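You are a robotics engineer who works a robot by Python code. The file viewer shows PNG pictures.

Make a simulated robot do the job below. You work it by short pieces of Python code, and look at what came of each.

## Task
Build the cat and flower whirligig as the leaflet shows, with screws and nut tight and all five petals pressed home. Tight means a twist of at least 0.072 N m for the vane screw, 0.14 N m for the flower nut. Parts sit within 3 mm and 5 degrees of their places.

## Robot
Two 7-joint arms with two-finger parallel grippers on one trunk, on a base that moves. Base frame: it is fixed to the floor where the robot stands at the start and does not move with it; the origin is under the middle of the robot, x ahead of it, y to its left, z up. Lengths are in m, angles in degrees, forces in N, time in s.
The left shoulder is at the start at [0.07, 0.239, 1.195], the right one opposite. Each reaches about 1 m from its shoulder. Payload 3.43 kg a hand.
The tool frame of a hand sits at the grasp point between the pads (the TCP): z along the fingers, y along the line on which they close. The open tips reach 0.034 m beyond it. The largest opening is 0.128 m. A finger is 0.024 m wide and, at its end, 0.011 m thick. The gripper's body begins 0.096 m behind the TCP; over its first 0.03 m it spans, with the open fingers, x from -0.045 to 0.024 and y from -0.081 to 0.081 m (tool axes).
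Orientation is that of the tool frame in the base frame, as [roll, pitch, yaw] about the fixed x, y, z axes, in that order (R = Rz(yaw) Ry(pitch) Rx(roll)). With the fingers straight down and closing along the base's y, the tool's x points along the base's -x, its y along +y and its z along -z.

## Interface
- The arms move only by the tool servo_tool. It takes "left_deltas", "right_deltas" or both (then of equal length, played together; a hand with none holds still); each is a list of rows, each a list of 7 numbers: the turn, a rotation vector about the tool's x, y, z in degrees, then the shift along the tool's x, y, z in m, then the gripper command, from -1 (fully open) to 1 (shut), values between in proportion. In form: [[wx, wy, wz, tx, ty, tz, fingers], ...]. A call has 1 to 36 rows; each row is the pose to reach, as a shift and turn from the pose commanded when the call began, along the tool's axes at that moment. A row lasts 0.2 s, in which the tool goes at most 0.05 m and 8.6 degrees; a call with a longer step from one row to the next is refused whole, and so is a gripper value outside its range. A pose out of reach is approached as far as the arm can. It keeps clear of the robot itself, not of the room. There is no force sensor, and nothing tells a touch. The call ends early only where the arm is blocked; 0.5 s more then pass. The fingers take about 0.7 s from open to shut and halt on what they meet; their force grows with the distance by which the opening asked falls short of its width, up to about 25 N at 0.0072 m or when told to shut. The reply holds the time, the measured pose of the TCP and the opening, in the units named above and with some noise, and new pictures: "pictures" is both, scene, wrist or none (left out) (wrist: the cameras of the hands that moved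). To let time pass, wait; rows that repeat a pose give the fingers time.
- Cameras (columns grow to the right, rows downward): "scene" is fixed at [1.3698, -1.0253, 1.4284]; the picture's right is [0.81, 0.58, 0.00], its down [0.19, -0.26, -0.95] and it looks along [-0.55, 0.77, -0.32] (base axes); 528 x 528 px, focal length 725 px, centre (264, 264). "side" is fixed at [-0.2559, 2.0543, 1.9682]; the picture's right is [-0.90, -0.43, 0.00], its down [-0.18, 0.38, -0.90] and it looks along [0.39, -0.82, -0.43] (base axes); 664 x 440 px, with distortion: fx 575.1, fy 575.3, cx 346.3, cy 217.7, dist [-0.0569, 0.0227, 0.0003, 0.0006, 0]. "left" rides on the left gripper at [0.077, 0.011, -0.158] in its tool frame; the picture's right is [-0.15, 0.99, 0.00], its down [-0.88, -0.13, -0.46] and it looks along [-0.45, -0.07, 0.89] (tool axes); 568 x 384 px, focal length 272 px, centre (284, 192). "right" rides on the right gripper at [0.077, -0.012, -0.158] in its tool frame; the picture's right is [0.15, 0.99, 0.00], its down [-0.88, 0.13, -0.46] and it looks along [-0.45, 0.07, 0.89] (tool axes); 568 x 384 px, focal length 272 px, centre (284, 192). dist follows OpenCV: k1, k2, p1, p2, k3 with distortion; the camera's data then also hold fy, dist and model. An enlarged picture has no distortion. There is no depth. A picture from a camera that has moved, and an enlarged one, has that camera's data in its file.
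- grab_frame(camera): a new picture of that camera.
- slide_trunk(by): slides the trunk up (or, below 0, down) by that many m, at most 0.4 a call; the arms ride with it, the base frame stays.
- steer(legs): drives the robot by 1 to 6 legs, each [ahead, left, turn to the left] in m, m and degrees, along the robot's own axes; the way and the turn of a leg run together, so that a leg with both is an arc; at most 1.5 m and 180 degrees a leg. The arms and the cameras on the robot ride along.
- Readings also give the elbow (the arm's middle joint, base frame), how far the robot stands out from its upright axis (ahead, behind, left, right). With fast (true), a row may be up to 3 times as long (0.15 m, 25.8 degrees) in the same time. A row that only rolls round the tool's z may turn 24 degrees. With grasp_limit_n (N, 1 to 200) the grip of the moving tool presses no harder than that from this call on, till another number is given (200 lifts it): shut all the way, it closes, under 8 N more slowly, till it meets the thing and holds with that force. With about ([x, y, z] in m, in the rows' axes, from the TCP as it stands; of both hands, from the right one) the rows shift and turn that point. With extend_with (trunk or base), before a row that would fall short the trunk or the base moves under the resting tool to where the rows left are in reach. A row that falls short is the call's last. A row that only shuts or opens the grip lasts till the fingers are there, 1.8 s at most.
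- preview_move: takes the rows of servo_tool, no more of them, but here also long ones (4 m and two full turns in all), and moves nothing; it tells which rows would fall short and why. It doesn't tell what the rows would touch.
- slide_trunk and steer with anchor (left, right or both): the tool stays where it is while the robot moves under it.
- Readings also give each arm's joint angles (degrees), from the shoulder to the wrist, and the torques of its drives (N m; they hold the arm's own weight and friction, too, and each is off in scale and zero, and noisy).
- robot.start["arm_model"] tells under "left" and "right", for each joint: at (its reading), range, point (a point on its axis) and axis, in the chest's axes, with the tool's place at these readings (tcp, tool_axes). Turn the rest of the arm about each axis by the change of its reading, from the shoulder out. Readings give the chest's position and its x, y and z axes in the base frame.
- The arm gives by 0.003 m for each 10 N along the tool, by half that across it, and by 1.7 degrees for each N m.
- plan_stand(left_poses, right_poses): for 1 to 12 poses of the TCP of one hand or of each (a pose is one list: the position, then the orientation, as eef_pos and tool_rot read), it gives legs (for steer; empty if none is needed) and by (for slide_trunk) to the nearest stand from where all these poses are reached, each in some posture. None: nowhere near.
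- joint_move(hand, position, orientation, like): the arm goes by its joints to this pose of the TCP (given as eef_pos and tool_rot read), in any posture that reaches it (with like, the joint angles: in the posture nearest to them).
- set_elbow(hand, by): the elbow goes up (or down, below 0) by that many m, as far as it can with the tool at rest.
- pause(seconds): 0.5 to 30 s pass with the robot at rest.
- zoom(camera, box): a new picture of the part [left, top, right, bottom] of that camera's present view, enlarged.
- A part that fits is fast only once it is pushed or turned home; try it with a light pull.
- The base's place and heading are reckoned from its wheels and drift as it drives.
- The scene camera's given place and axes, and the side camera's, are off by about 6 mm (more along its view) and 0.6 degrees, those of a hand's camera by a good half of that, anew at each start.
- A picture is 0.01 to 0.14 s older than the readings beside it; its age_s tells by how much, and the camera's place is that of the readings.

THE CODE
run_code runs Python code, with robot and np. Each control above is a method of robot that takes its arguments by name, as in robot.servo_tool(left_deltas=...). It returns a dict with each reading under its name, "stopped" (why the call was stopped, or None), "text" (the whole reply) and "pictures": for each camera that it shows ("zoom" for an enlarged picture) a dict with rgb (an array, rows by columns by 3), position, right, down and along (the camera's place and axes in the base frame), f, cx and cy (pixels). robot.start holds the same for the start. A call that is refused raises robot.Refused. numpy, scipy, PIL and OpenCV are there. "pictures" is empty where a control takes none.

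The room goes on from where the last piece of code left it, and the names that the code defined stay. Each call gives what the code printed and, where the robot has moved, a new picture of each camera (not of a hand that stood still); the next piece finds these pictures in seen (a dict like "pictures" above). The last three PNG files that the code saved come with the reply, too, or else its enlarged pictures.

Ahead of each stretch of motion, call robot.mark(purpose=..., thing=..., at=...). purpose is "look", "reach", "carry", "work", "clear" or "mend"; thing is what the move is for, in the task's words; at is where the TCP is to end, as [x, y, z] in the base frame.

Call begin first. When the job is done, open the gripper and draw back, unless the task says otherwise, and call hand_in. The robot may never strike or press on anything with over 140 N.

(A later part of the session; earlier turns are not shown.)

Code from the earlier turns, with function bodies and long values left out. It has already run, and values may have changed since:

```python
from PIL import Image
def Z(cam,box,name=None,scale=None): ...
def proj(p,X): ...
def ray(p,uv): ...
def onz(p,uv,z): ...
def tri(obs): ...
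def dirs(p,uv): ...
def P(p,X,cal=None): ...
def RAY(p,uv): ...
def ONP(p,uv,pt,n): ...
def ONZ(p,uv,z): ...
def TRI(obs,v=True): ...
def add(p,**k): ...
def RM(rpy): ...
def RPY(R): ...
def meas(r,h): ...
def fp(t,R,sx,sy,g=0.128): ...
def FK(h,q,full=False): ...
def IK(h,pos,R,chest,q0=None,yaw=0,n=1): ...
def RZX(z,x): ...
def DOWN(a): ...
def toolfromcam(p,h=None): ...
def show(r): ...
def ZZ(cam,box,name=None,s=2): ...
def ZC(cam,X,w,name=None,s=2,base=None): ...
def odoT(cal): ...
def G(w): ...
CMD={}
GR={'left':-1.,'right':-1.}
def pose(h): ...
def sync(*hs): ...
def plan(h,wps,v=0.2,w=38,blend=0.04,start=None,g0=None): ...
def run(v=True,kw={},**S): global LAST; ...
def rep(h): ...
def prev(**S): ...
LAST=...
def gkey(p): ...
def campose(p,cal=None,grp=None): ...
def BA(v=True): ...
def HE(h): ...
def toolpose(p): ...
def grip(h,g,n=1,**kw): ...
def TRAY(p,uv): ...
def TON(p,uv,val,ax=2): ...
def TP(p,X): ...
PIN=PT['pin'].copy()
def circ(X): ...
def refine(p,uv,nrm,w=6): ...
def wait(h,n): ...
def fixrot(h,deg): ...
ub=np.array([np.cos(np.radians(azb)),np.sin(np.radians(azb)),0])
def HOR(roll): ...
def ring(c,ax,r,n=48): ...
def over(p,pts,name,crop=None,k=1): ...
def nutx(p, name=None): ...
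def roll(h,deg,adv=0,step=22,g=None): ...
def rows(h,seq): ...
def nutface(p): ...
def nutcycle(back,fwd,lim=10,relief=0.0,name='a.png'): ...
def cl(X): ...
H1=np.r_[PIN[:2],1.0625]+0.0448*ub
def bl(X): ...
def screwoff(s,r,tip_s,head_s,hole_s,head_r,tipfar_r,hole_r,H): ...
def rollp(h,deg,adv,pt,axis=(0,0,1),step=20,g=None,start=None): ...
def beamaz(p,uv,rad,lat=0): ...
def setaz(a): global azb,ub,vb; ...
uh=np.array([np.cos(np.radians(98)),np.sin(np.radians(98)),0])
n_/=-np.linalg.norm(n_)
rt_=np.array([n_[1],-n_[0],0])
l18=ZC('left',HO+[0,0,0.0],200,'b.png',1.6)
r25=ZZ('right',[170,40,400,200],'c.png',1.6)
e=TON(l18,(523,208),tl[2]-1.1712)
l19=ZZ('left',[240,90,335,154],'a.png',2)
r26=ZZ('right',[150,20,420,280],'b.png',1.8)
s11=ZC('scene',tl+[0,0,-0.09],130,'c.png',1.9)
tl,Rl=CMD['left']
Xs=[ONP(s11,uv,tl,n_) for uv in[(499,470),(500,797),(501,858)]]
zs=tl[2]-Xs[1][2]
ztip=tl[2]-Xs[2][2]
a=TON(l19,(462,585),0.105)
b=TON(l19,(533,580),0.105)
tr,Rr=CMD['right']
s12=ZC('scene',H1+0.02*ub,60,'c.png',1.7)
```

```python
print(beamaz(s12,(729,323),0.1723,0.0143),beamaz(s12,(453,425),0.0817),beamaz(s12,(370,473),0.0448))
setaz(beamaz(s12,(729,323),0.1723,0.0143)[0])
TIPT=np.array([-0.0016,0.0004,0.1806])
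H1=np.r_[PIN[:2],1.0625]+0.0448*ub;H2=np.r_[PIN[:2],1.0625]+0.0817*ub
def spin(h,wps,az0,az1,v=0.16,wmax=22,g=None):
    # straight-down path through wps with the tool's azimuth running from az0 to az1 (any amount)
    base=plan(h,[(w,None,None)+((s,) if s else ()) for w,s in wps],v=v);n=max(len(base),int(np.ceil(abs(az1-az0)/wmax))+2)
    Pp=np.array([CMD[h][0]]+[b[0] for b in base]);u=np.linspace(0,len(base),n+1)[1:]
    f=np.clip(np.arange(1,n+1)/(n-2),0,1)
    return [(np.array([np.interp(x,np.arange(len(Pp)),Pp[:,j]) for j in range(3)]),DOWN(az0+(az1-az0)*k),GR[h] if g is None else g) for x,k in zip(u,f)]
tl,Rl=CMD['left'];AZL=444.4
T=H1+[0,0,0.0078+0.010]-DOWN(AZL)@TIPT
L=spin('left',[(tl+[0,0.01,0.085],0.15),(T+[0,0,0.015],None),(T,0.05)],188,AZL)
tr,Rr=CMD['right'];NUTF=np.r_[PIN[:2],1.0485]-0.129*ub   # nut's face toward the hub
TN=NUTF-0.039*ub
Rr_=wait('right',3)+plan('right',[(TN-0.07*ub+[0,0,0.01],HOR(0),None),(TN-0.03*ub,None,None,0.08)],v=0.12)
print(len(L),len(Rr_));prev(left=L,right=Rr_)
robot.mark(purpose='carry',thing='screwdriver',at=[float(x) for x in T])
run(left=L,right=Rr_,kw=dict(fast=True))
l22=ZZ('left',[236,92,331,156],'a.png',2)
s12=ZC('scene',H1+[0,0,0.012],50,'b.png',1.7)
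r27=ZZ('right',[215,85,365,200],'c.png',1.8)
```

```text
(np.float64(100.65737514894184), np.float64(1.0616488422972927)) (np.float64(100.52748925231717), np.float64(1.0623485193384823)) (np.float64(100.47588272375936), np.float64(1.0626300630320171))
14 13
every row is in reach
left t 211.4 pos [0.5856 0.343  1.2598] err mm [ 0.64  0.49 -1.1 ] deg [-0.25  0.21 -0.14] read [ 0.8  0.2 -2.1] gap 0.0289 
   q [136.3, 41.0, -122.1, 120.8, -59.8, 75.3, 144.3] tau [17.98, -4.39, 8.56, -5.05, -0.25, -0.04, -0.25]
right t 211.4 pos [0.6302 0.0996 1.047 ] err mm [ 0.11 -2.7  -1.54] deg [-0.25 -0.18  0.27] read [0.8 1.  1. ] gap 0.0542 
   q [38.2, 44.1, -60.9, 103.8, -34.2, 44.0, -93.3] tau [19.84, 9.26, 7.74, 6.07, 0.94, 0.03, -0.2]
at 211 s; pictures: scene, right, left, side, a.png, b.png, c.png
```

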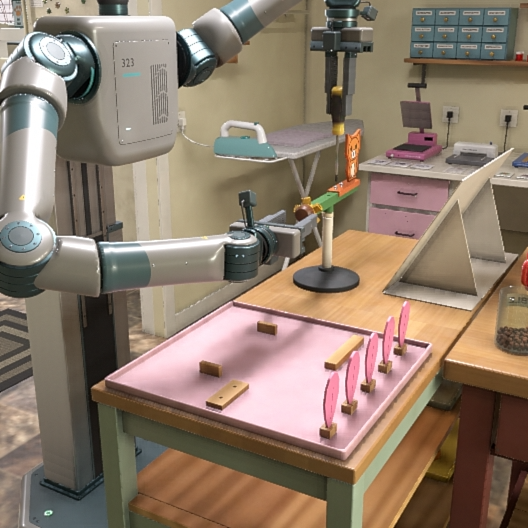

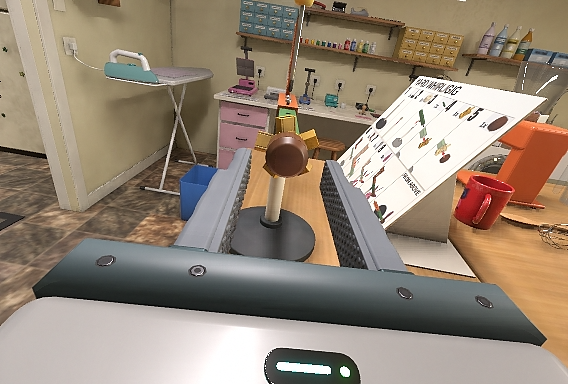

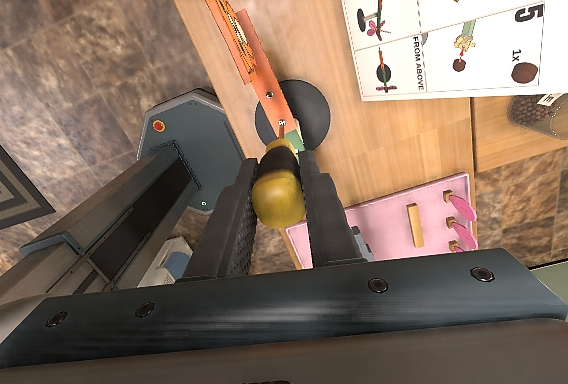

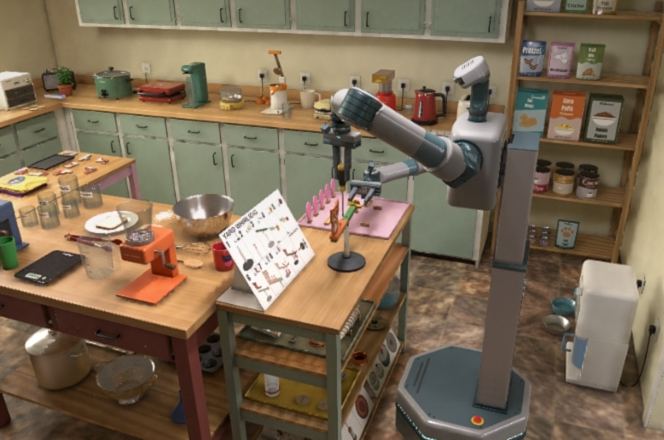

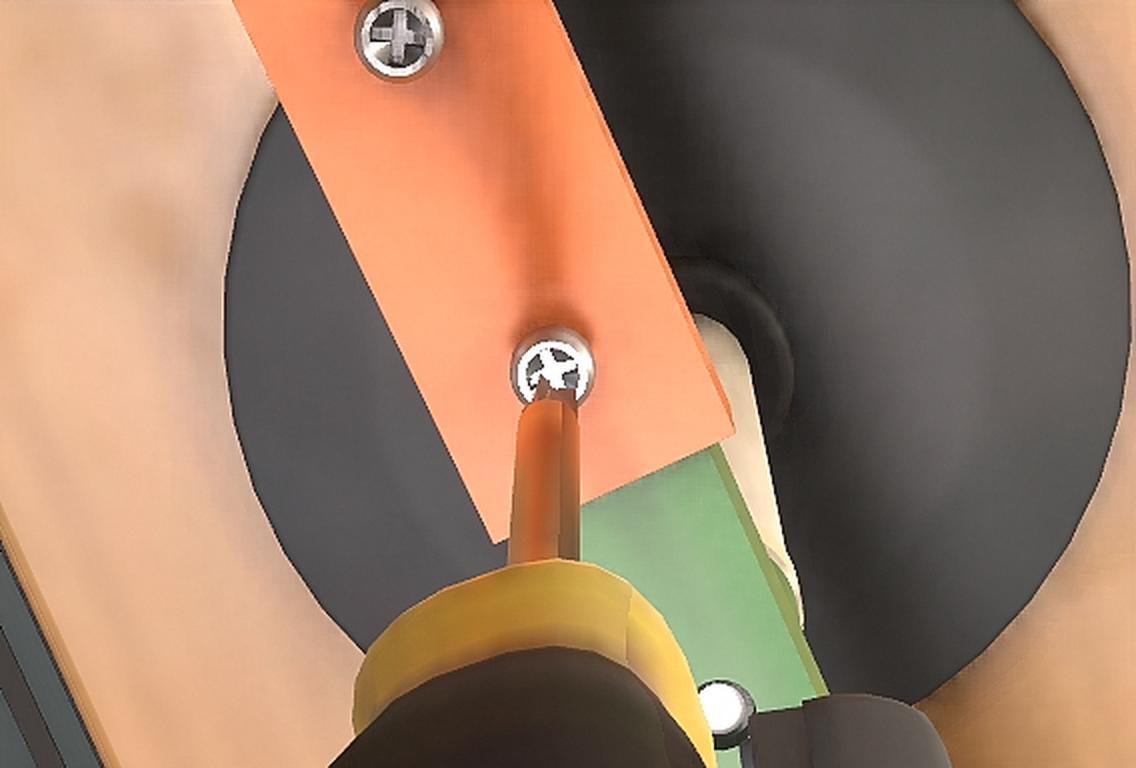

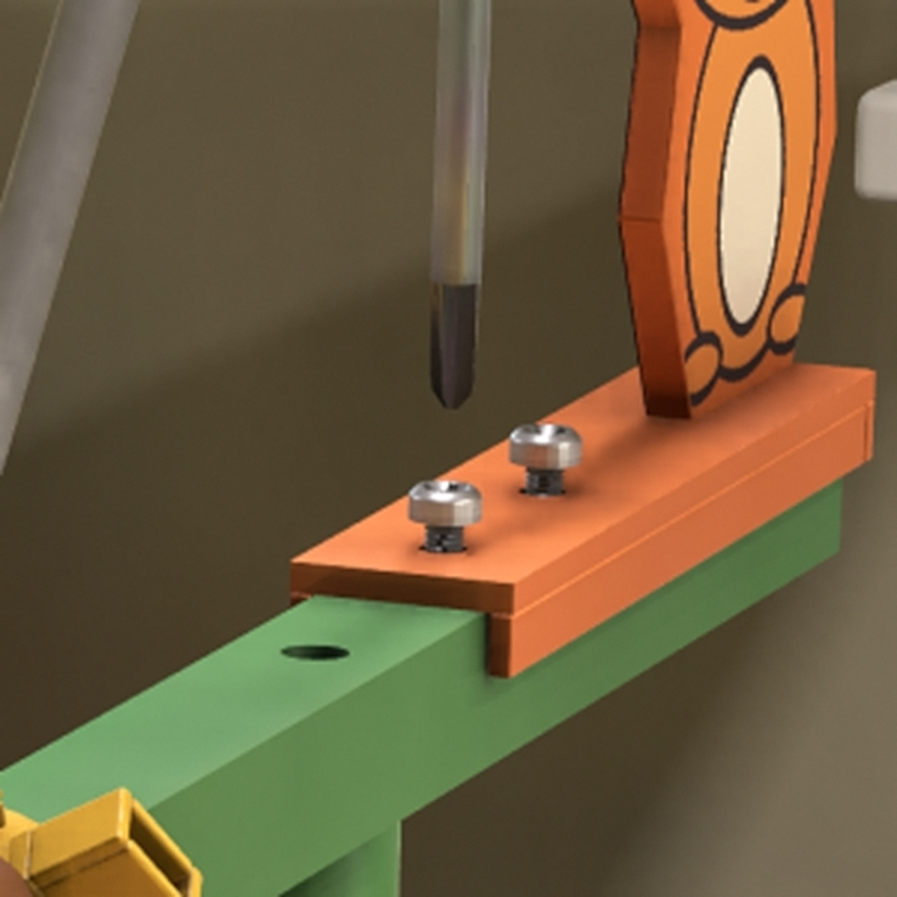

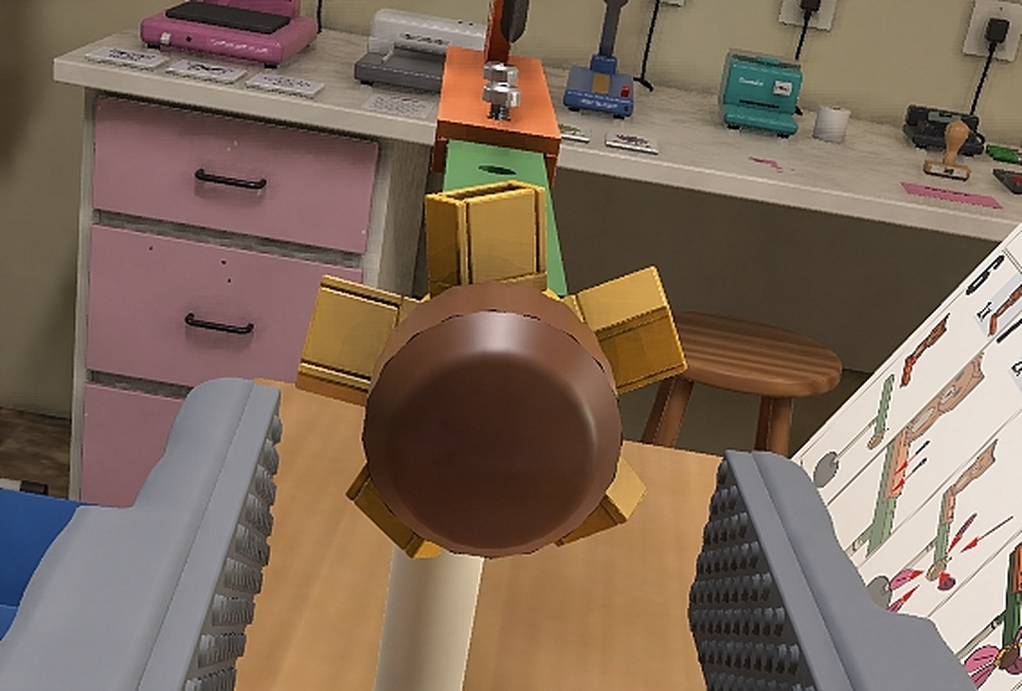

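```python
tr,Rr=CMD['right']
for z in(0.053,0.055,0.057): print(z,circ([TON(r27,uv,z) for uv in[(363,430),(622,437),(492,558),(497,311),(400,520),(590,520),(400,350),(590,352)]]))
c=circ([TON(r27,uv,0.0555) for uv in[(363,430),(622,437),(492,558),(497,311),(400,520),(590,520),(400,350),(590,352)]])[0]
T=tr+Rr@np.array([c[0],c[1],0.031])
robot.mark(purpose='reach',thing='flower nut, to steady the beam',at=[float(x) for x in T])
run(right=plan('right',[(T,None,G(0.048))],v=0.06))
grip('right',1,grasp_limit_n=15)
LS=[260,104,308,136]
l22=ZZ('left',[236,92,331,156],'a.png',2)
s12=ZC('scene',H1+[0,0,0.012],44,'b.png',1.5)
r27=ZZ('right',[245,75,340,139],'c.png',1.5)
```

```text
0.053 (array([0.0023, 0.0001]), np.float64(0.01790370228973992), np.float64(0.0001479314171317344))
0.055 (array([0.0015, 0.0003]), np.float64(0.018071899535782445), np.float64(0.00014932116638929387))
0.057 (array([0.0008, 0.0004]), np.float64(0.018240096781824963), np.float64(0.0001507109156468525))
right t 212.8 pos [0.6266 0.1308 1.0504] err mm [ 1.94 -1.95  0.56] deg [-0.27 -0.15  0.3 ] read [-1.3 -0.2 -0.7] gap 0.049 
   q [39.4, 41.3, -62.7, 104.5, -36.6, 40.6, -91.1] tau [19.86, 8.26, 7.11, 6.42, 0.74, -0.05, -0.13]
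right t 213.5 pos [0.6266 0.1308 1.0505] err mm [ 2.02 -1.98  0.65] deg [-0.29 -0.02  0.31] read [-1.2 -0.2 -0.8] gap 0.035 
   q [39.4, 41.3, -62.7, 104.5, -36.5, 40.6, -91.0] tau [20.47, 7.22, 7.61, 6.04, 0.93, 0.01, -0.14]
at 214 s; pictures: scene, right, side, a.png, b.png, c.png
```

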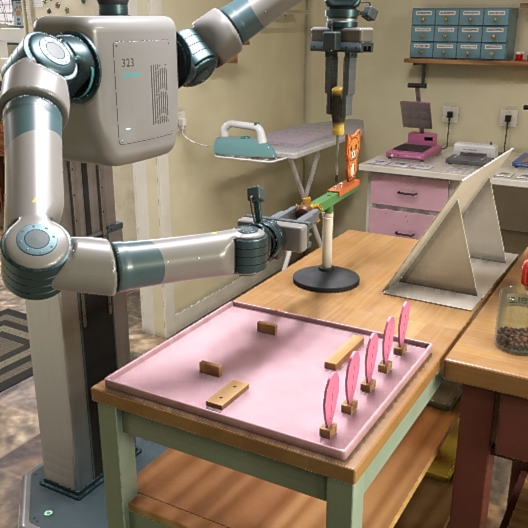

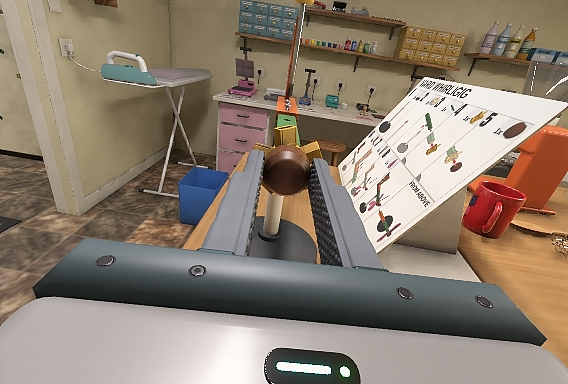

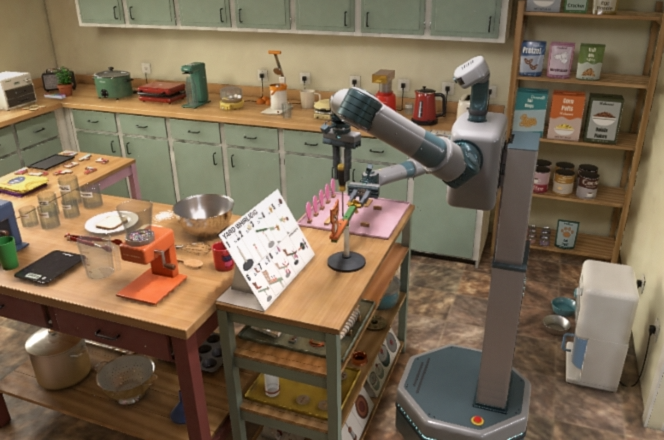

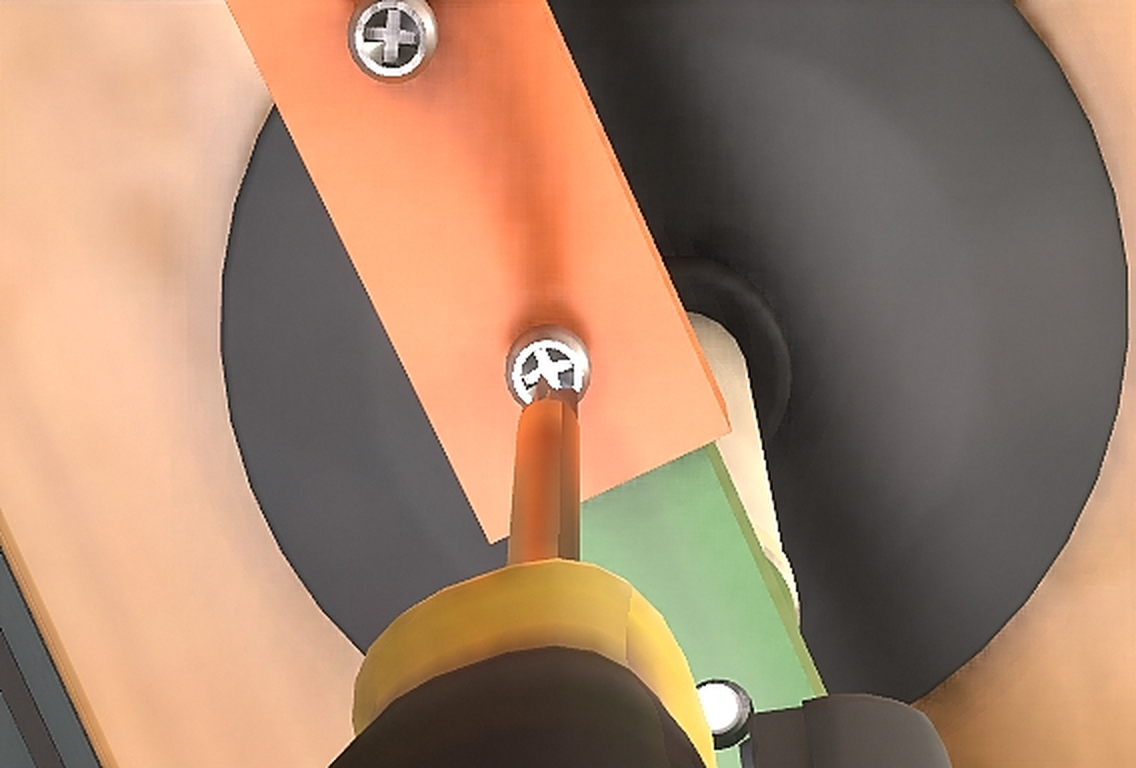

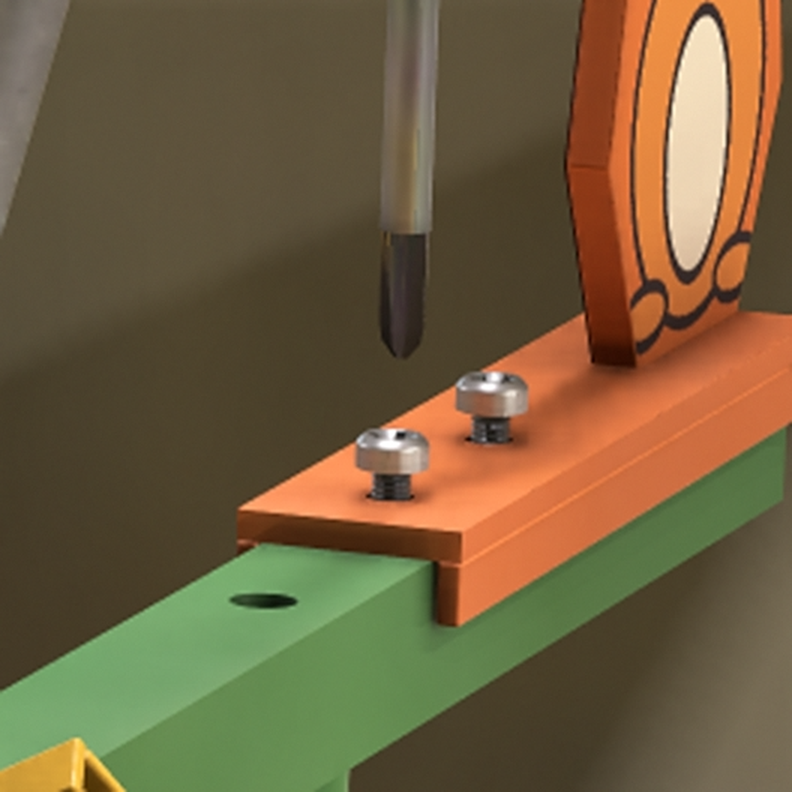

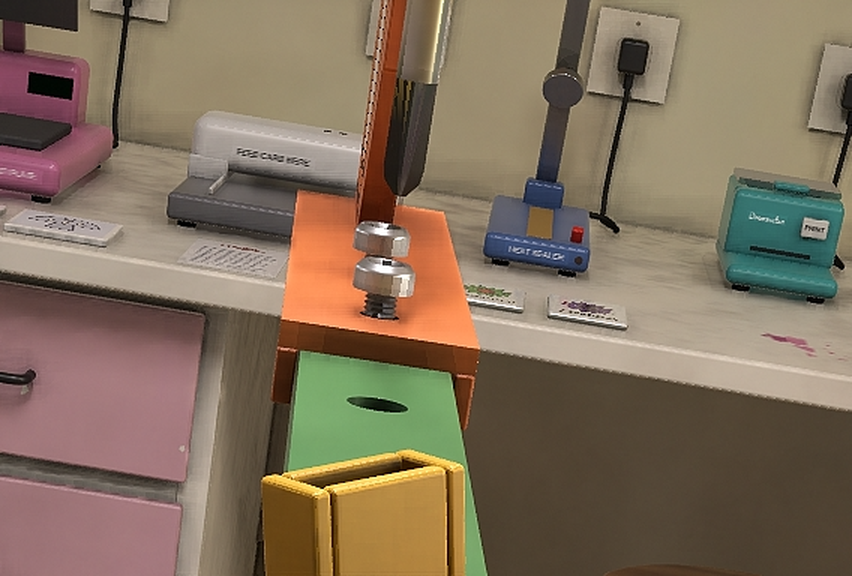

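```python
def latdir(p,X):
    n=X-p['position'];n[2]=0;n/=np.linalg.norm(n);return n,np.array([n[1],-n[0],0])
def tipoff(s,tip_s,head_s,r,tip_r,head_r,l,head_l,H):
    A=[];b=[];gaps=[]
    for p,a,c in((s,tip_s,head_s),(r,tip_r,head_r)):
        if p is None: continue
        n,rt=latdir(p,H);X=ONP(p,a,H,n);Y=ONP(p,c,H,n);A.append(rt[:2]);b.append((Y-X)@rt);gaps.append(X[2]-Y[2]);print(p['cam'],'lat',round((Y-X)@rt*1000,2),'gap',round((X[2]-Y[2])*1000,2))
    g=np.mean(gaps);R=CMD['left'][1];h=TON(l,head_l,TIPT[2]+g);w=R@(h-TIPT);print('left cam',np.round(w*1000,2),[round(w[:2]@a*1000,2) for a in A])
    A+=[R[:2,1],0.6*R[:2,0]];b+=[w@R[:,1],0.6*(w@R[:,0])]
    d=np.linalg.lstsq(np.array(A),np.array(b),rcond=None)[0];print('move',np.round(d*1000,2));return np.r_[d,-g]
d=tipoff(s12,(400,357),(392,434),r27,(401,197),(386,261),l22,(548,374),H1)
l23=ZZ('left',[262,108,302,135],'a.png',1.6)
```

```text
scene lat -0.64 gap 9.6
right lat -0.79 gap 9.24
left cam [-0.35 -0.15 -9.42] [np.float64(-0.38), np.float64(-0.37)]
move [-0.56 -0.28]
at 214 s; pictures: a.png
```

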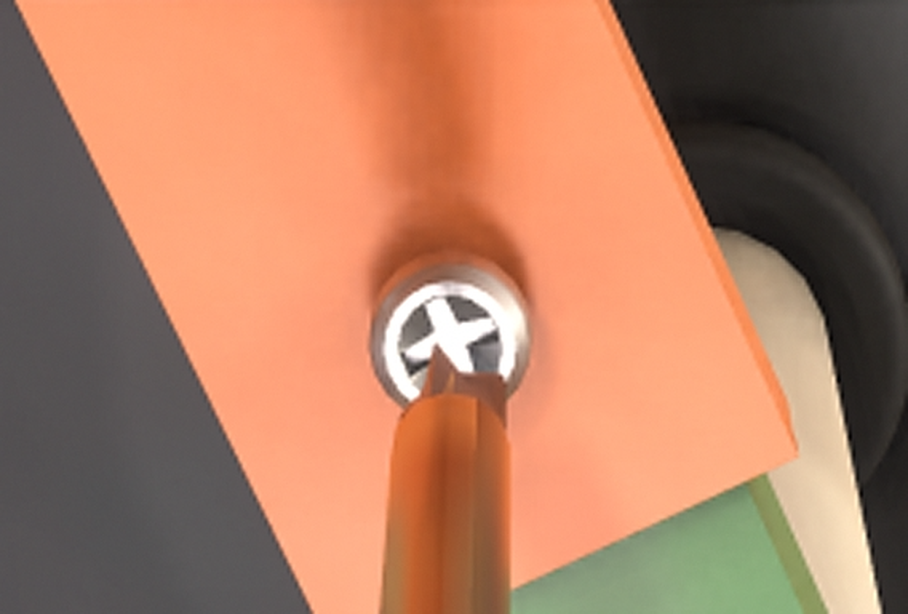

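```python
tl,Rl=CMD['left'];T=tl+np.r_[d[:2],0]
robot.mark(purpose='work',thing='vane screw',at=[float(x) for x in T+[0,0,-0.013]])
run(left=plan('left',[(T+[0,0,-0.006],None,None),(T+[0,0,-0.0132],None,None,0.012)],v=0.02))
SBX=[318,166,362,210]
s13=ZZ('scene',SBX,'a.png',1.5)
RBX=[258,85,318,126]
r28=ZZ('right',RBX,'b.png',1.4)
```

```text
left t 215.3 pos [0.5855 0.3428 1.2466] err mm [ 1.18  0.6  -1.13] deg [-0.14 -0.06 -0.27] read [ 0.1  0.1 -0.7] gap 0.0289 
   q [135.3, 41.0, -122.6, 122.0, -61.4, 73.9, 145.4] tau [17.45, -3.61, 7.97, -4.49, -0.18, -0.02, -0.26]
at 215 s; pictures: scene, right, left, side, a.png, b.png
```

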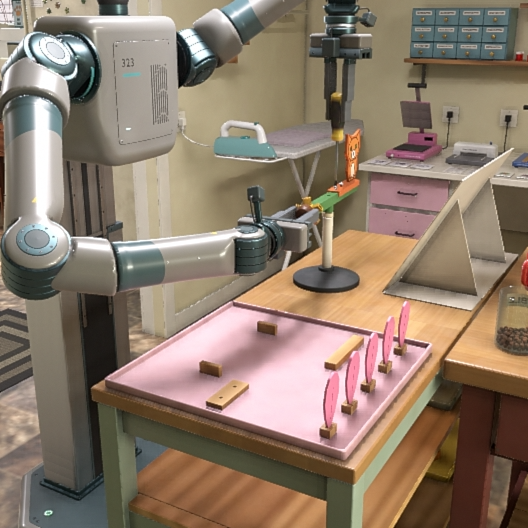

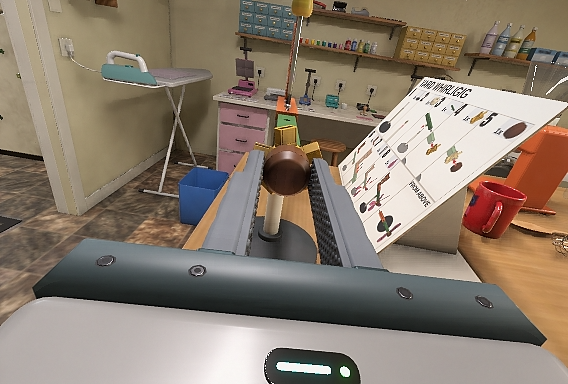

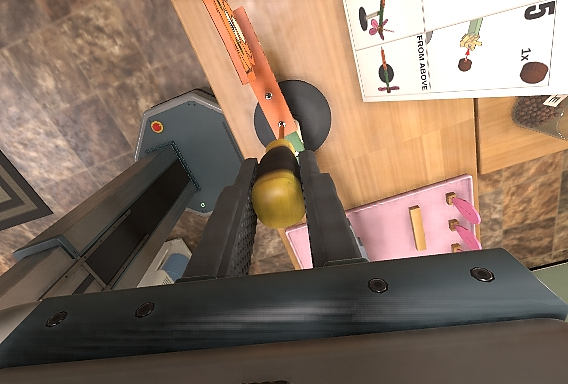

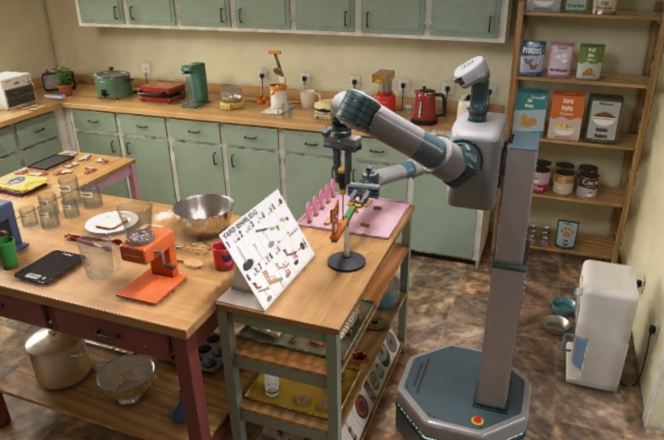

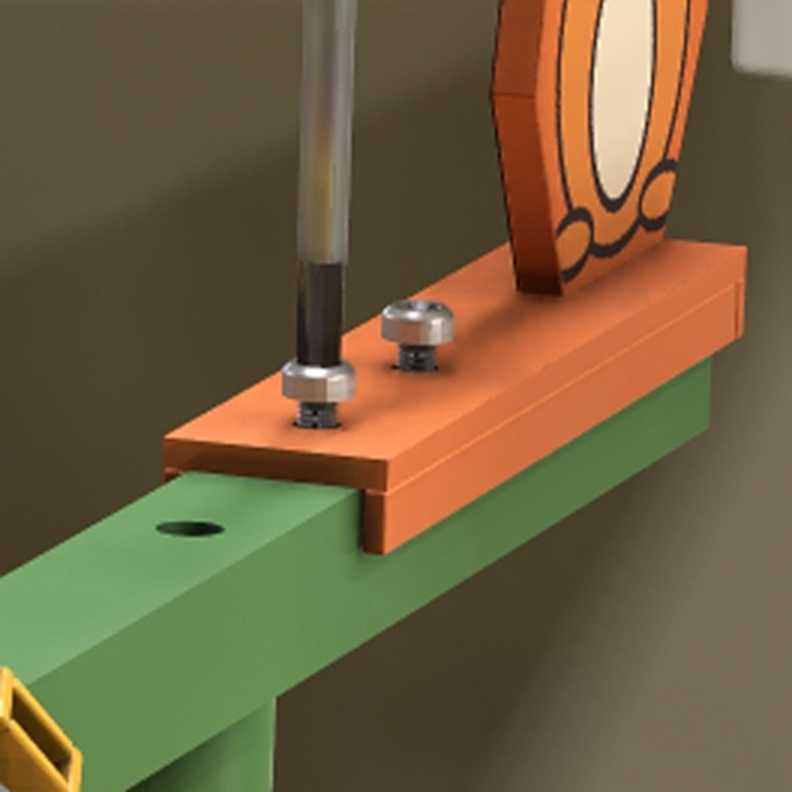

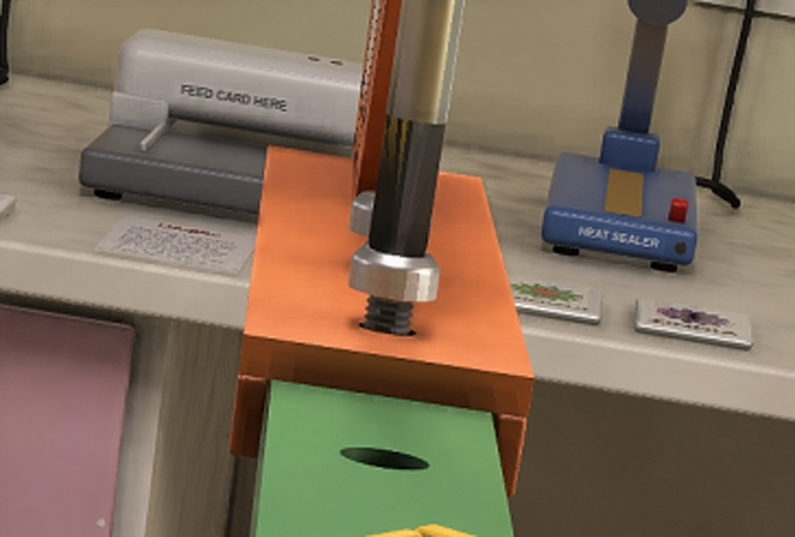

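```python
for a in(330,360): 
    print(a,end=' ');prev(left=rollp('left',a,0.001,TIPT,step=20))
def headz(p,col,rows_):
    # top and bottom rows of the bright head in the enlarged scene picture (scaled px)
    im=p['rgb'].astype(float);s=p['s'];c=int(col/s);v=im[int(rows_[0]/s):int(rows_[1]/s),c-1:c+2].mean(1)
    return v
run(left=plan('left',[(CMD['left'][0]+[0,0,-0.0006],None,None)],v=0.01)[:1]+rollp('left',270,0.0006,TIPT,step=20,start=(CMD['left'][0]+[0,0,-0.0006],CMD['left'][1])),kw=dict(fast=True))
s13=ZZ('scene',SBX,'a.png',1.5)
r28=ZZ('right',RBX,'b.png',1.4)
l23=ZZ('left',[262,108,302,135],'c.png',1.2)
```

```text
330 every row is in reach
360 left hand would fall short: row 17 (row 17: joint 6, 7 at its end (1 is at the shoulder); short by 0.002 m and 6.0 degrees; another posture of the arm reaches the last pose; with extend_with the robot looks for a place from which the rows are in reach)
left t 218.8 pos [0.5821 0.3406 1.2465] err mm [-0.88  0.26  0.02] deg [ 0.17  0.02 -0.06] read [ 3.3  0.1 -1.2] gap 0.0289 
   q [109.5, 45.7, -88.1, 122.1, -70.2, 96.3, -114.1] tau [18.26, -1.04, 8.35, -2.28, 0.22, -0.3, -0.25]
at 219 s; pictures: scene, right, left, side, a.png, b.png, c.png
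```

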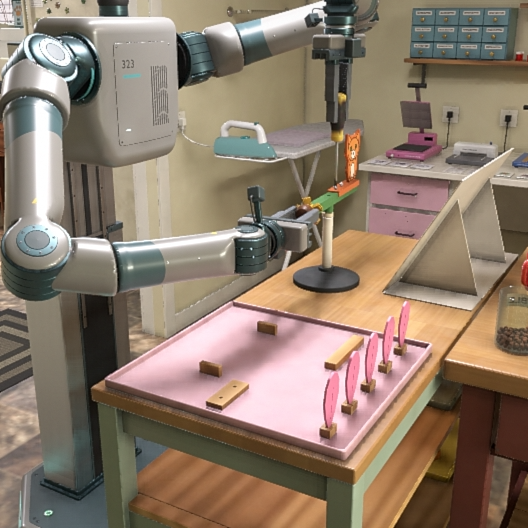

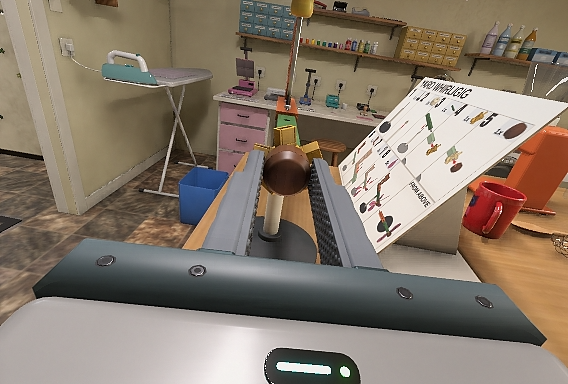

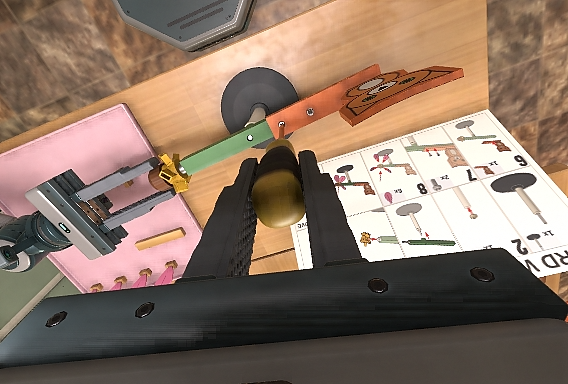

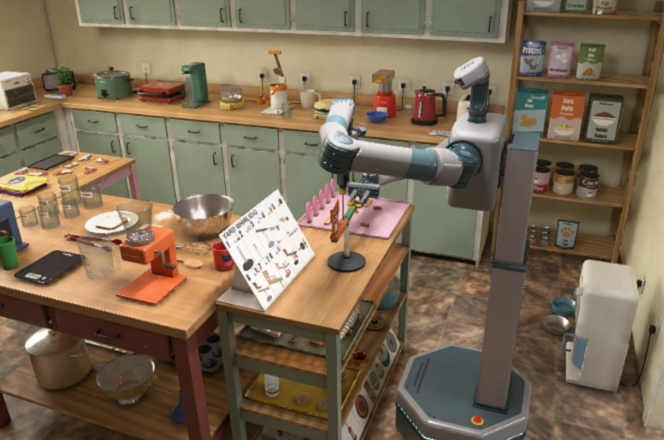

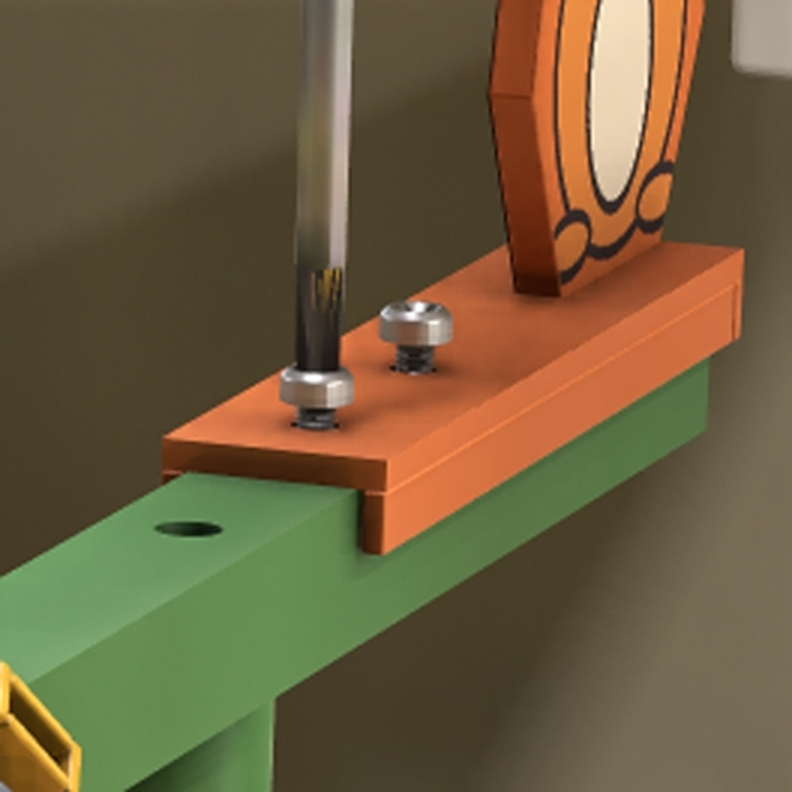

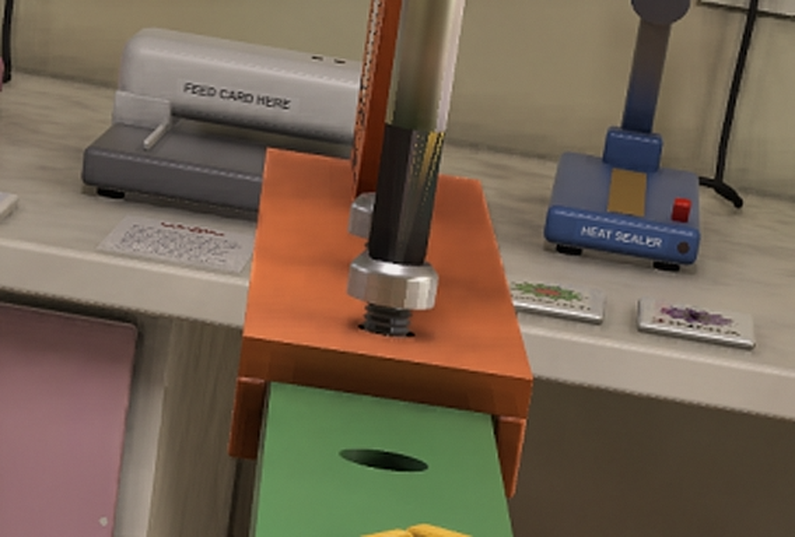

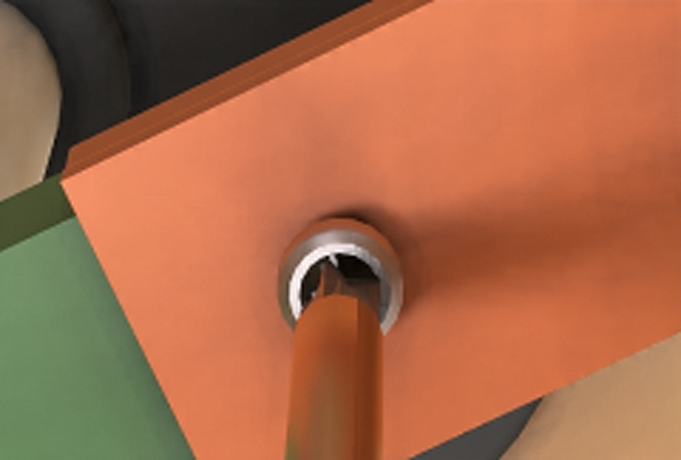

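```python
def rewind(back=273,lift=0.0055,extra=0.0):
    t,R=CMD['left'];up=(t+[0,0,lift],R);g=GR['left']
    seq=[(t+[0,0,lift*0.6],R,g),(*up,g),(*up,g)]+rollp('left',-back,0,TIPT,step=23,start=up)
    t2,R2=seq[-1][:2]
    seq+=[(t2,R2,g),(t2+[0,0,-lift*0.4],R2,g),(t2+[0,0,-lift*0.75],R2,g),(t2+[0,0,-lift-extra],R2,g)]
    run(v=False,left=seq,kw=dict(fast=True))
def drive(deg,step=20):
    run(v=False,left=rollp('left',deg,0.0008*deg/360,TIPT,step=step),kw=dict(fast=True));return LAST['left_joint torques'][6]
def strip(ims,name):
    Image.fromarray(np.concatenate(ims,1)).save(name)
def crop(p,box,k):
    return np.array(Image.fromarray(p['rgb']).crop(box).resize((int((box[2]-box[0])*k),int((box[3]-box[1])*k)),Image.LANCZOS))
SC=(165,150,325,330)
ims=[crop(s13,SC,2.4)]
rewind();print(LAST['left_joint torques'],LAST['left_joint angles'])
ims.append(crop(ZZ('scene',SBX),SC,2.4));l23=ZZ('left',[262,108,302,135],'c.png',1.2)
strip(ims,'a.png')
```

```text
[17.66, -4.16, 8.32, -4.84, -0.13, -0.02, -0.23] [136.5, 40.2, -124.5, 121.9, -60.8, 72.6, 147.6]
at 223 s; pictures: scene, right, left, side, c.png, a.png
```

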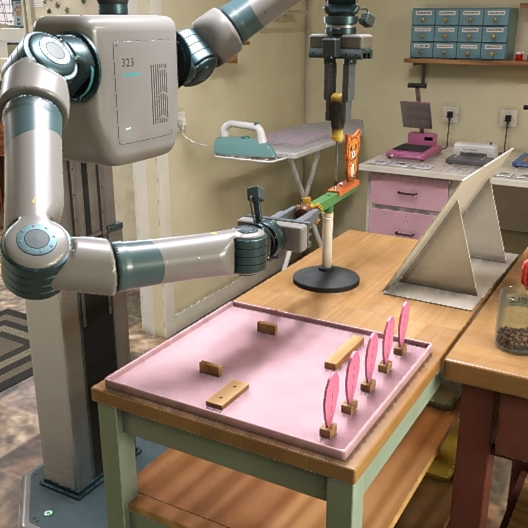

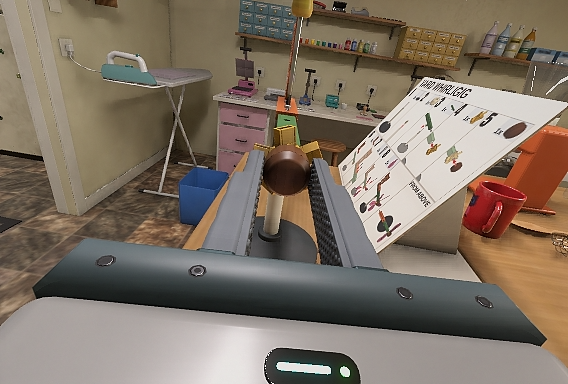

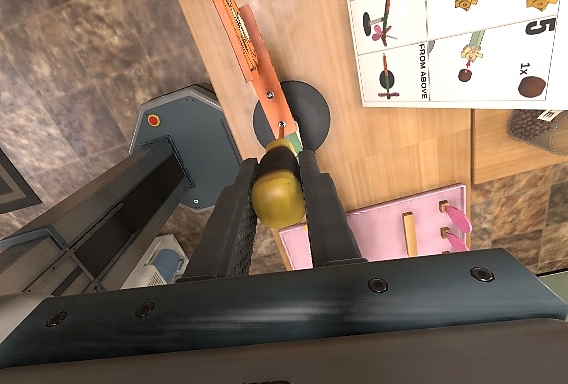

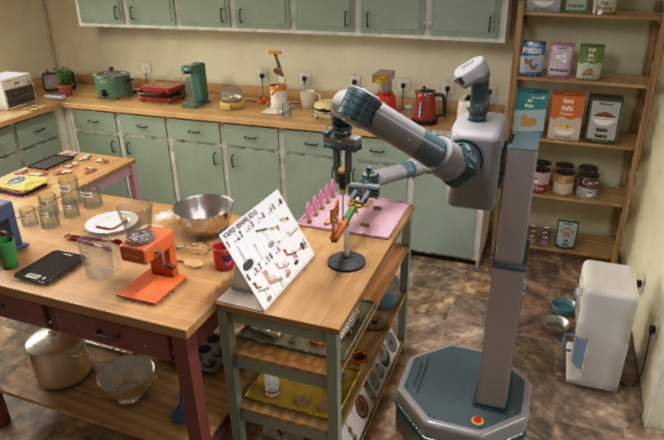

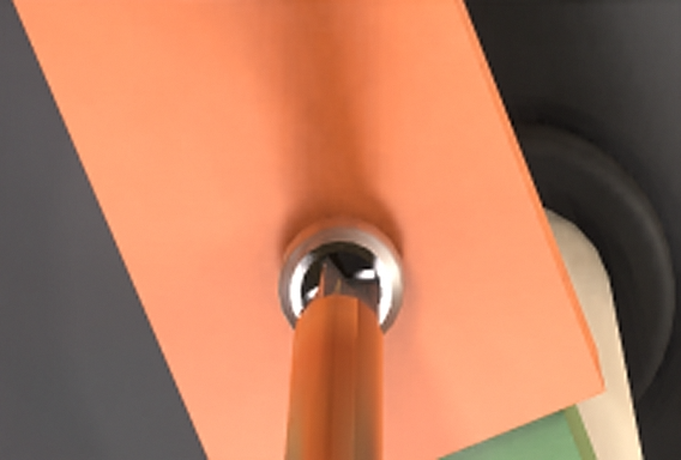

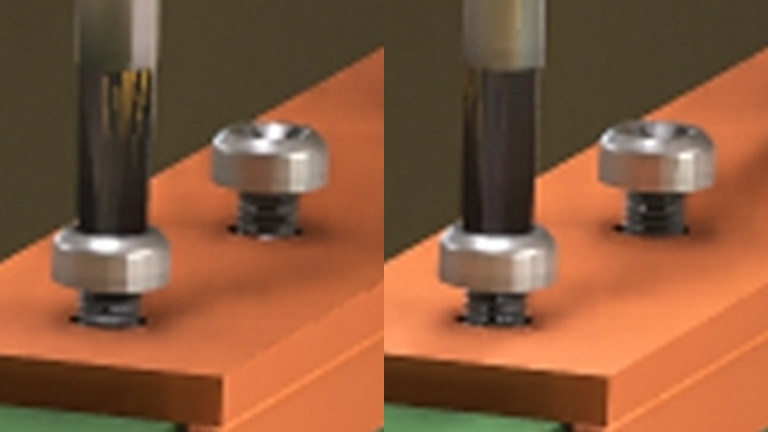

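```python
robot.mark(purpose='work',thing='vane screw 1',at=[float(x) for x in CMD['left'][0]])
a=ZZ('scene',SBX,'a0.png',2)
tq=drive(273);print(tq,LAST['left_joint angles'],LAST['left_eef_pos'])
b=ZZ('scene',SBX,'a1.png',2)
c=ZZ('right',RBX,'a2.png',2)
```

```text
-0.28 [109.2, 45.7, -87.9, 122.2, -70.5, 96.3, -114.0] [0.5842, 0.3416, 1.2447]
at 226 s; pictures: scene, right, left, side, a0.png, a1.png, a2.png
```

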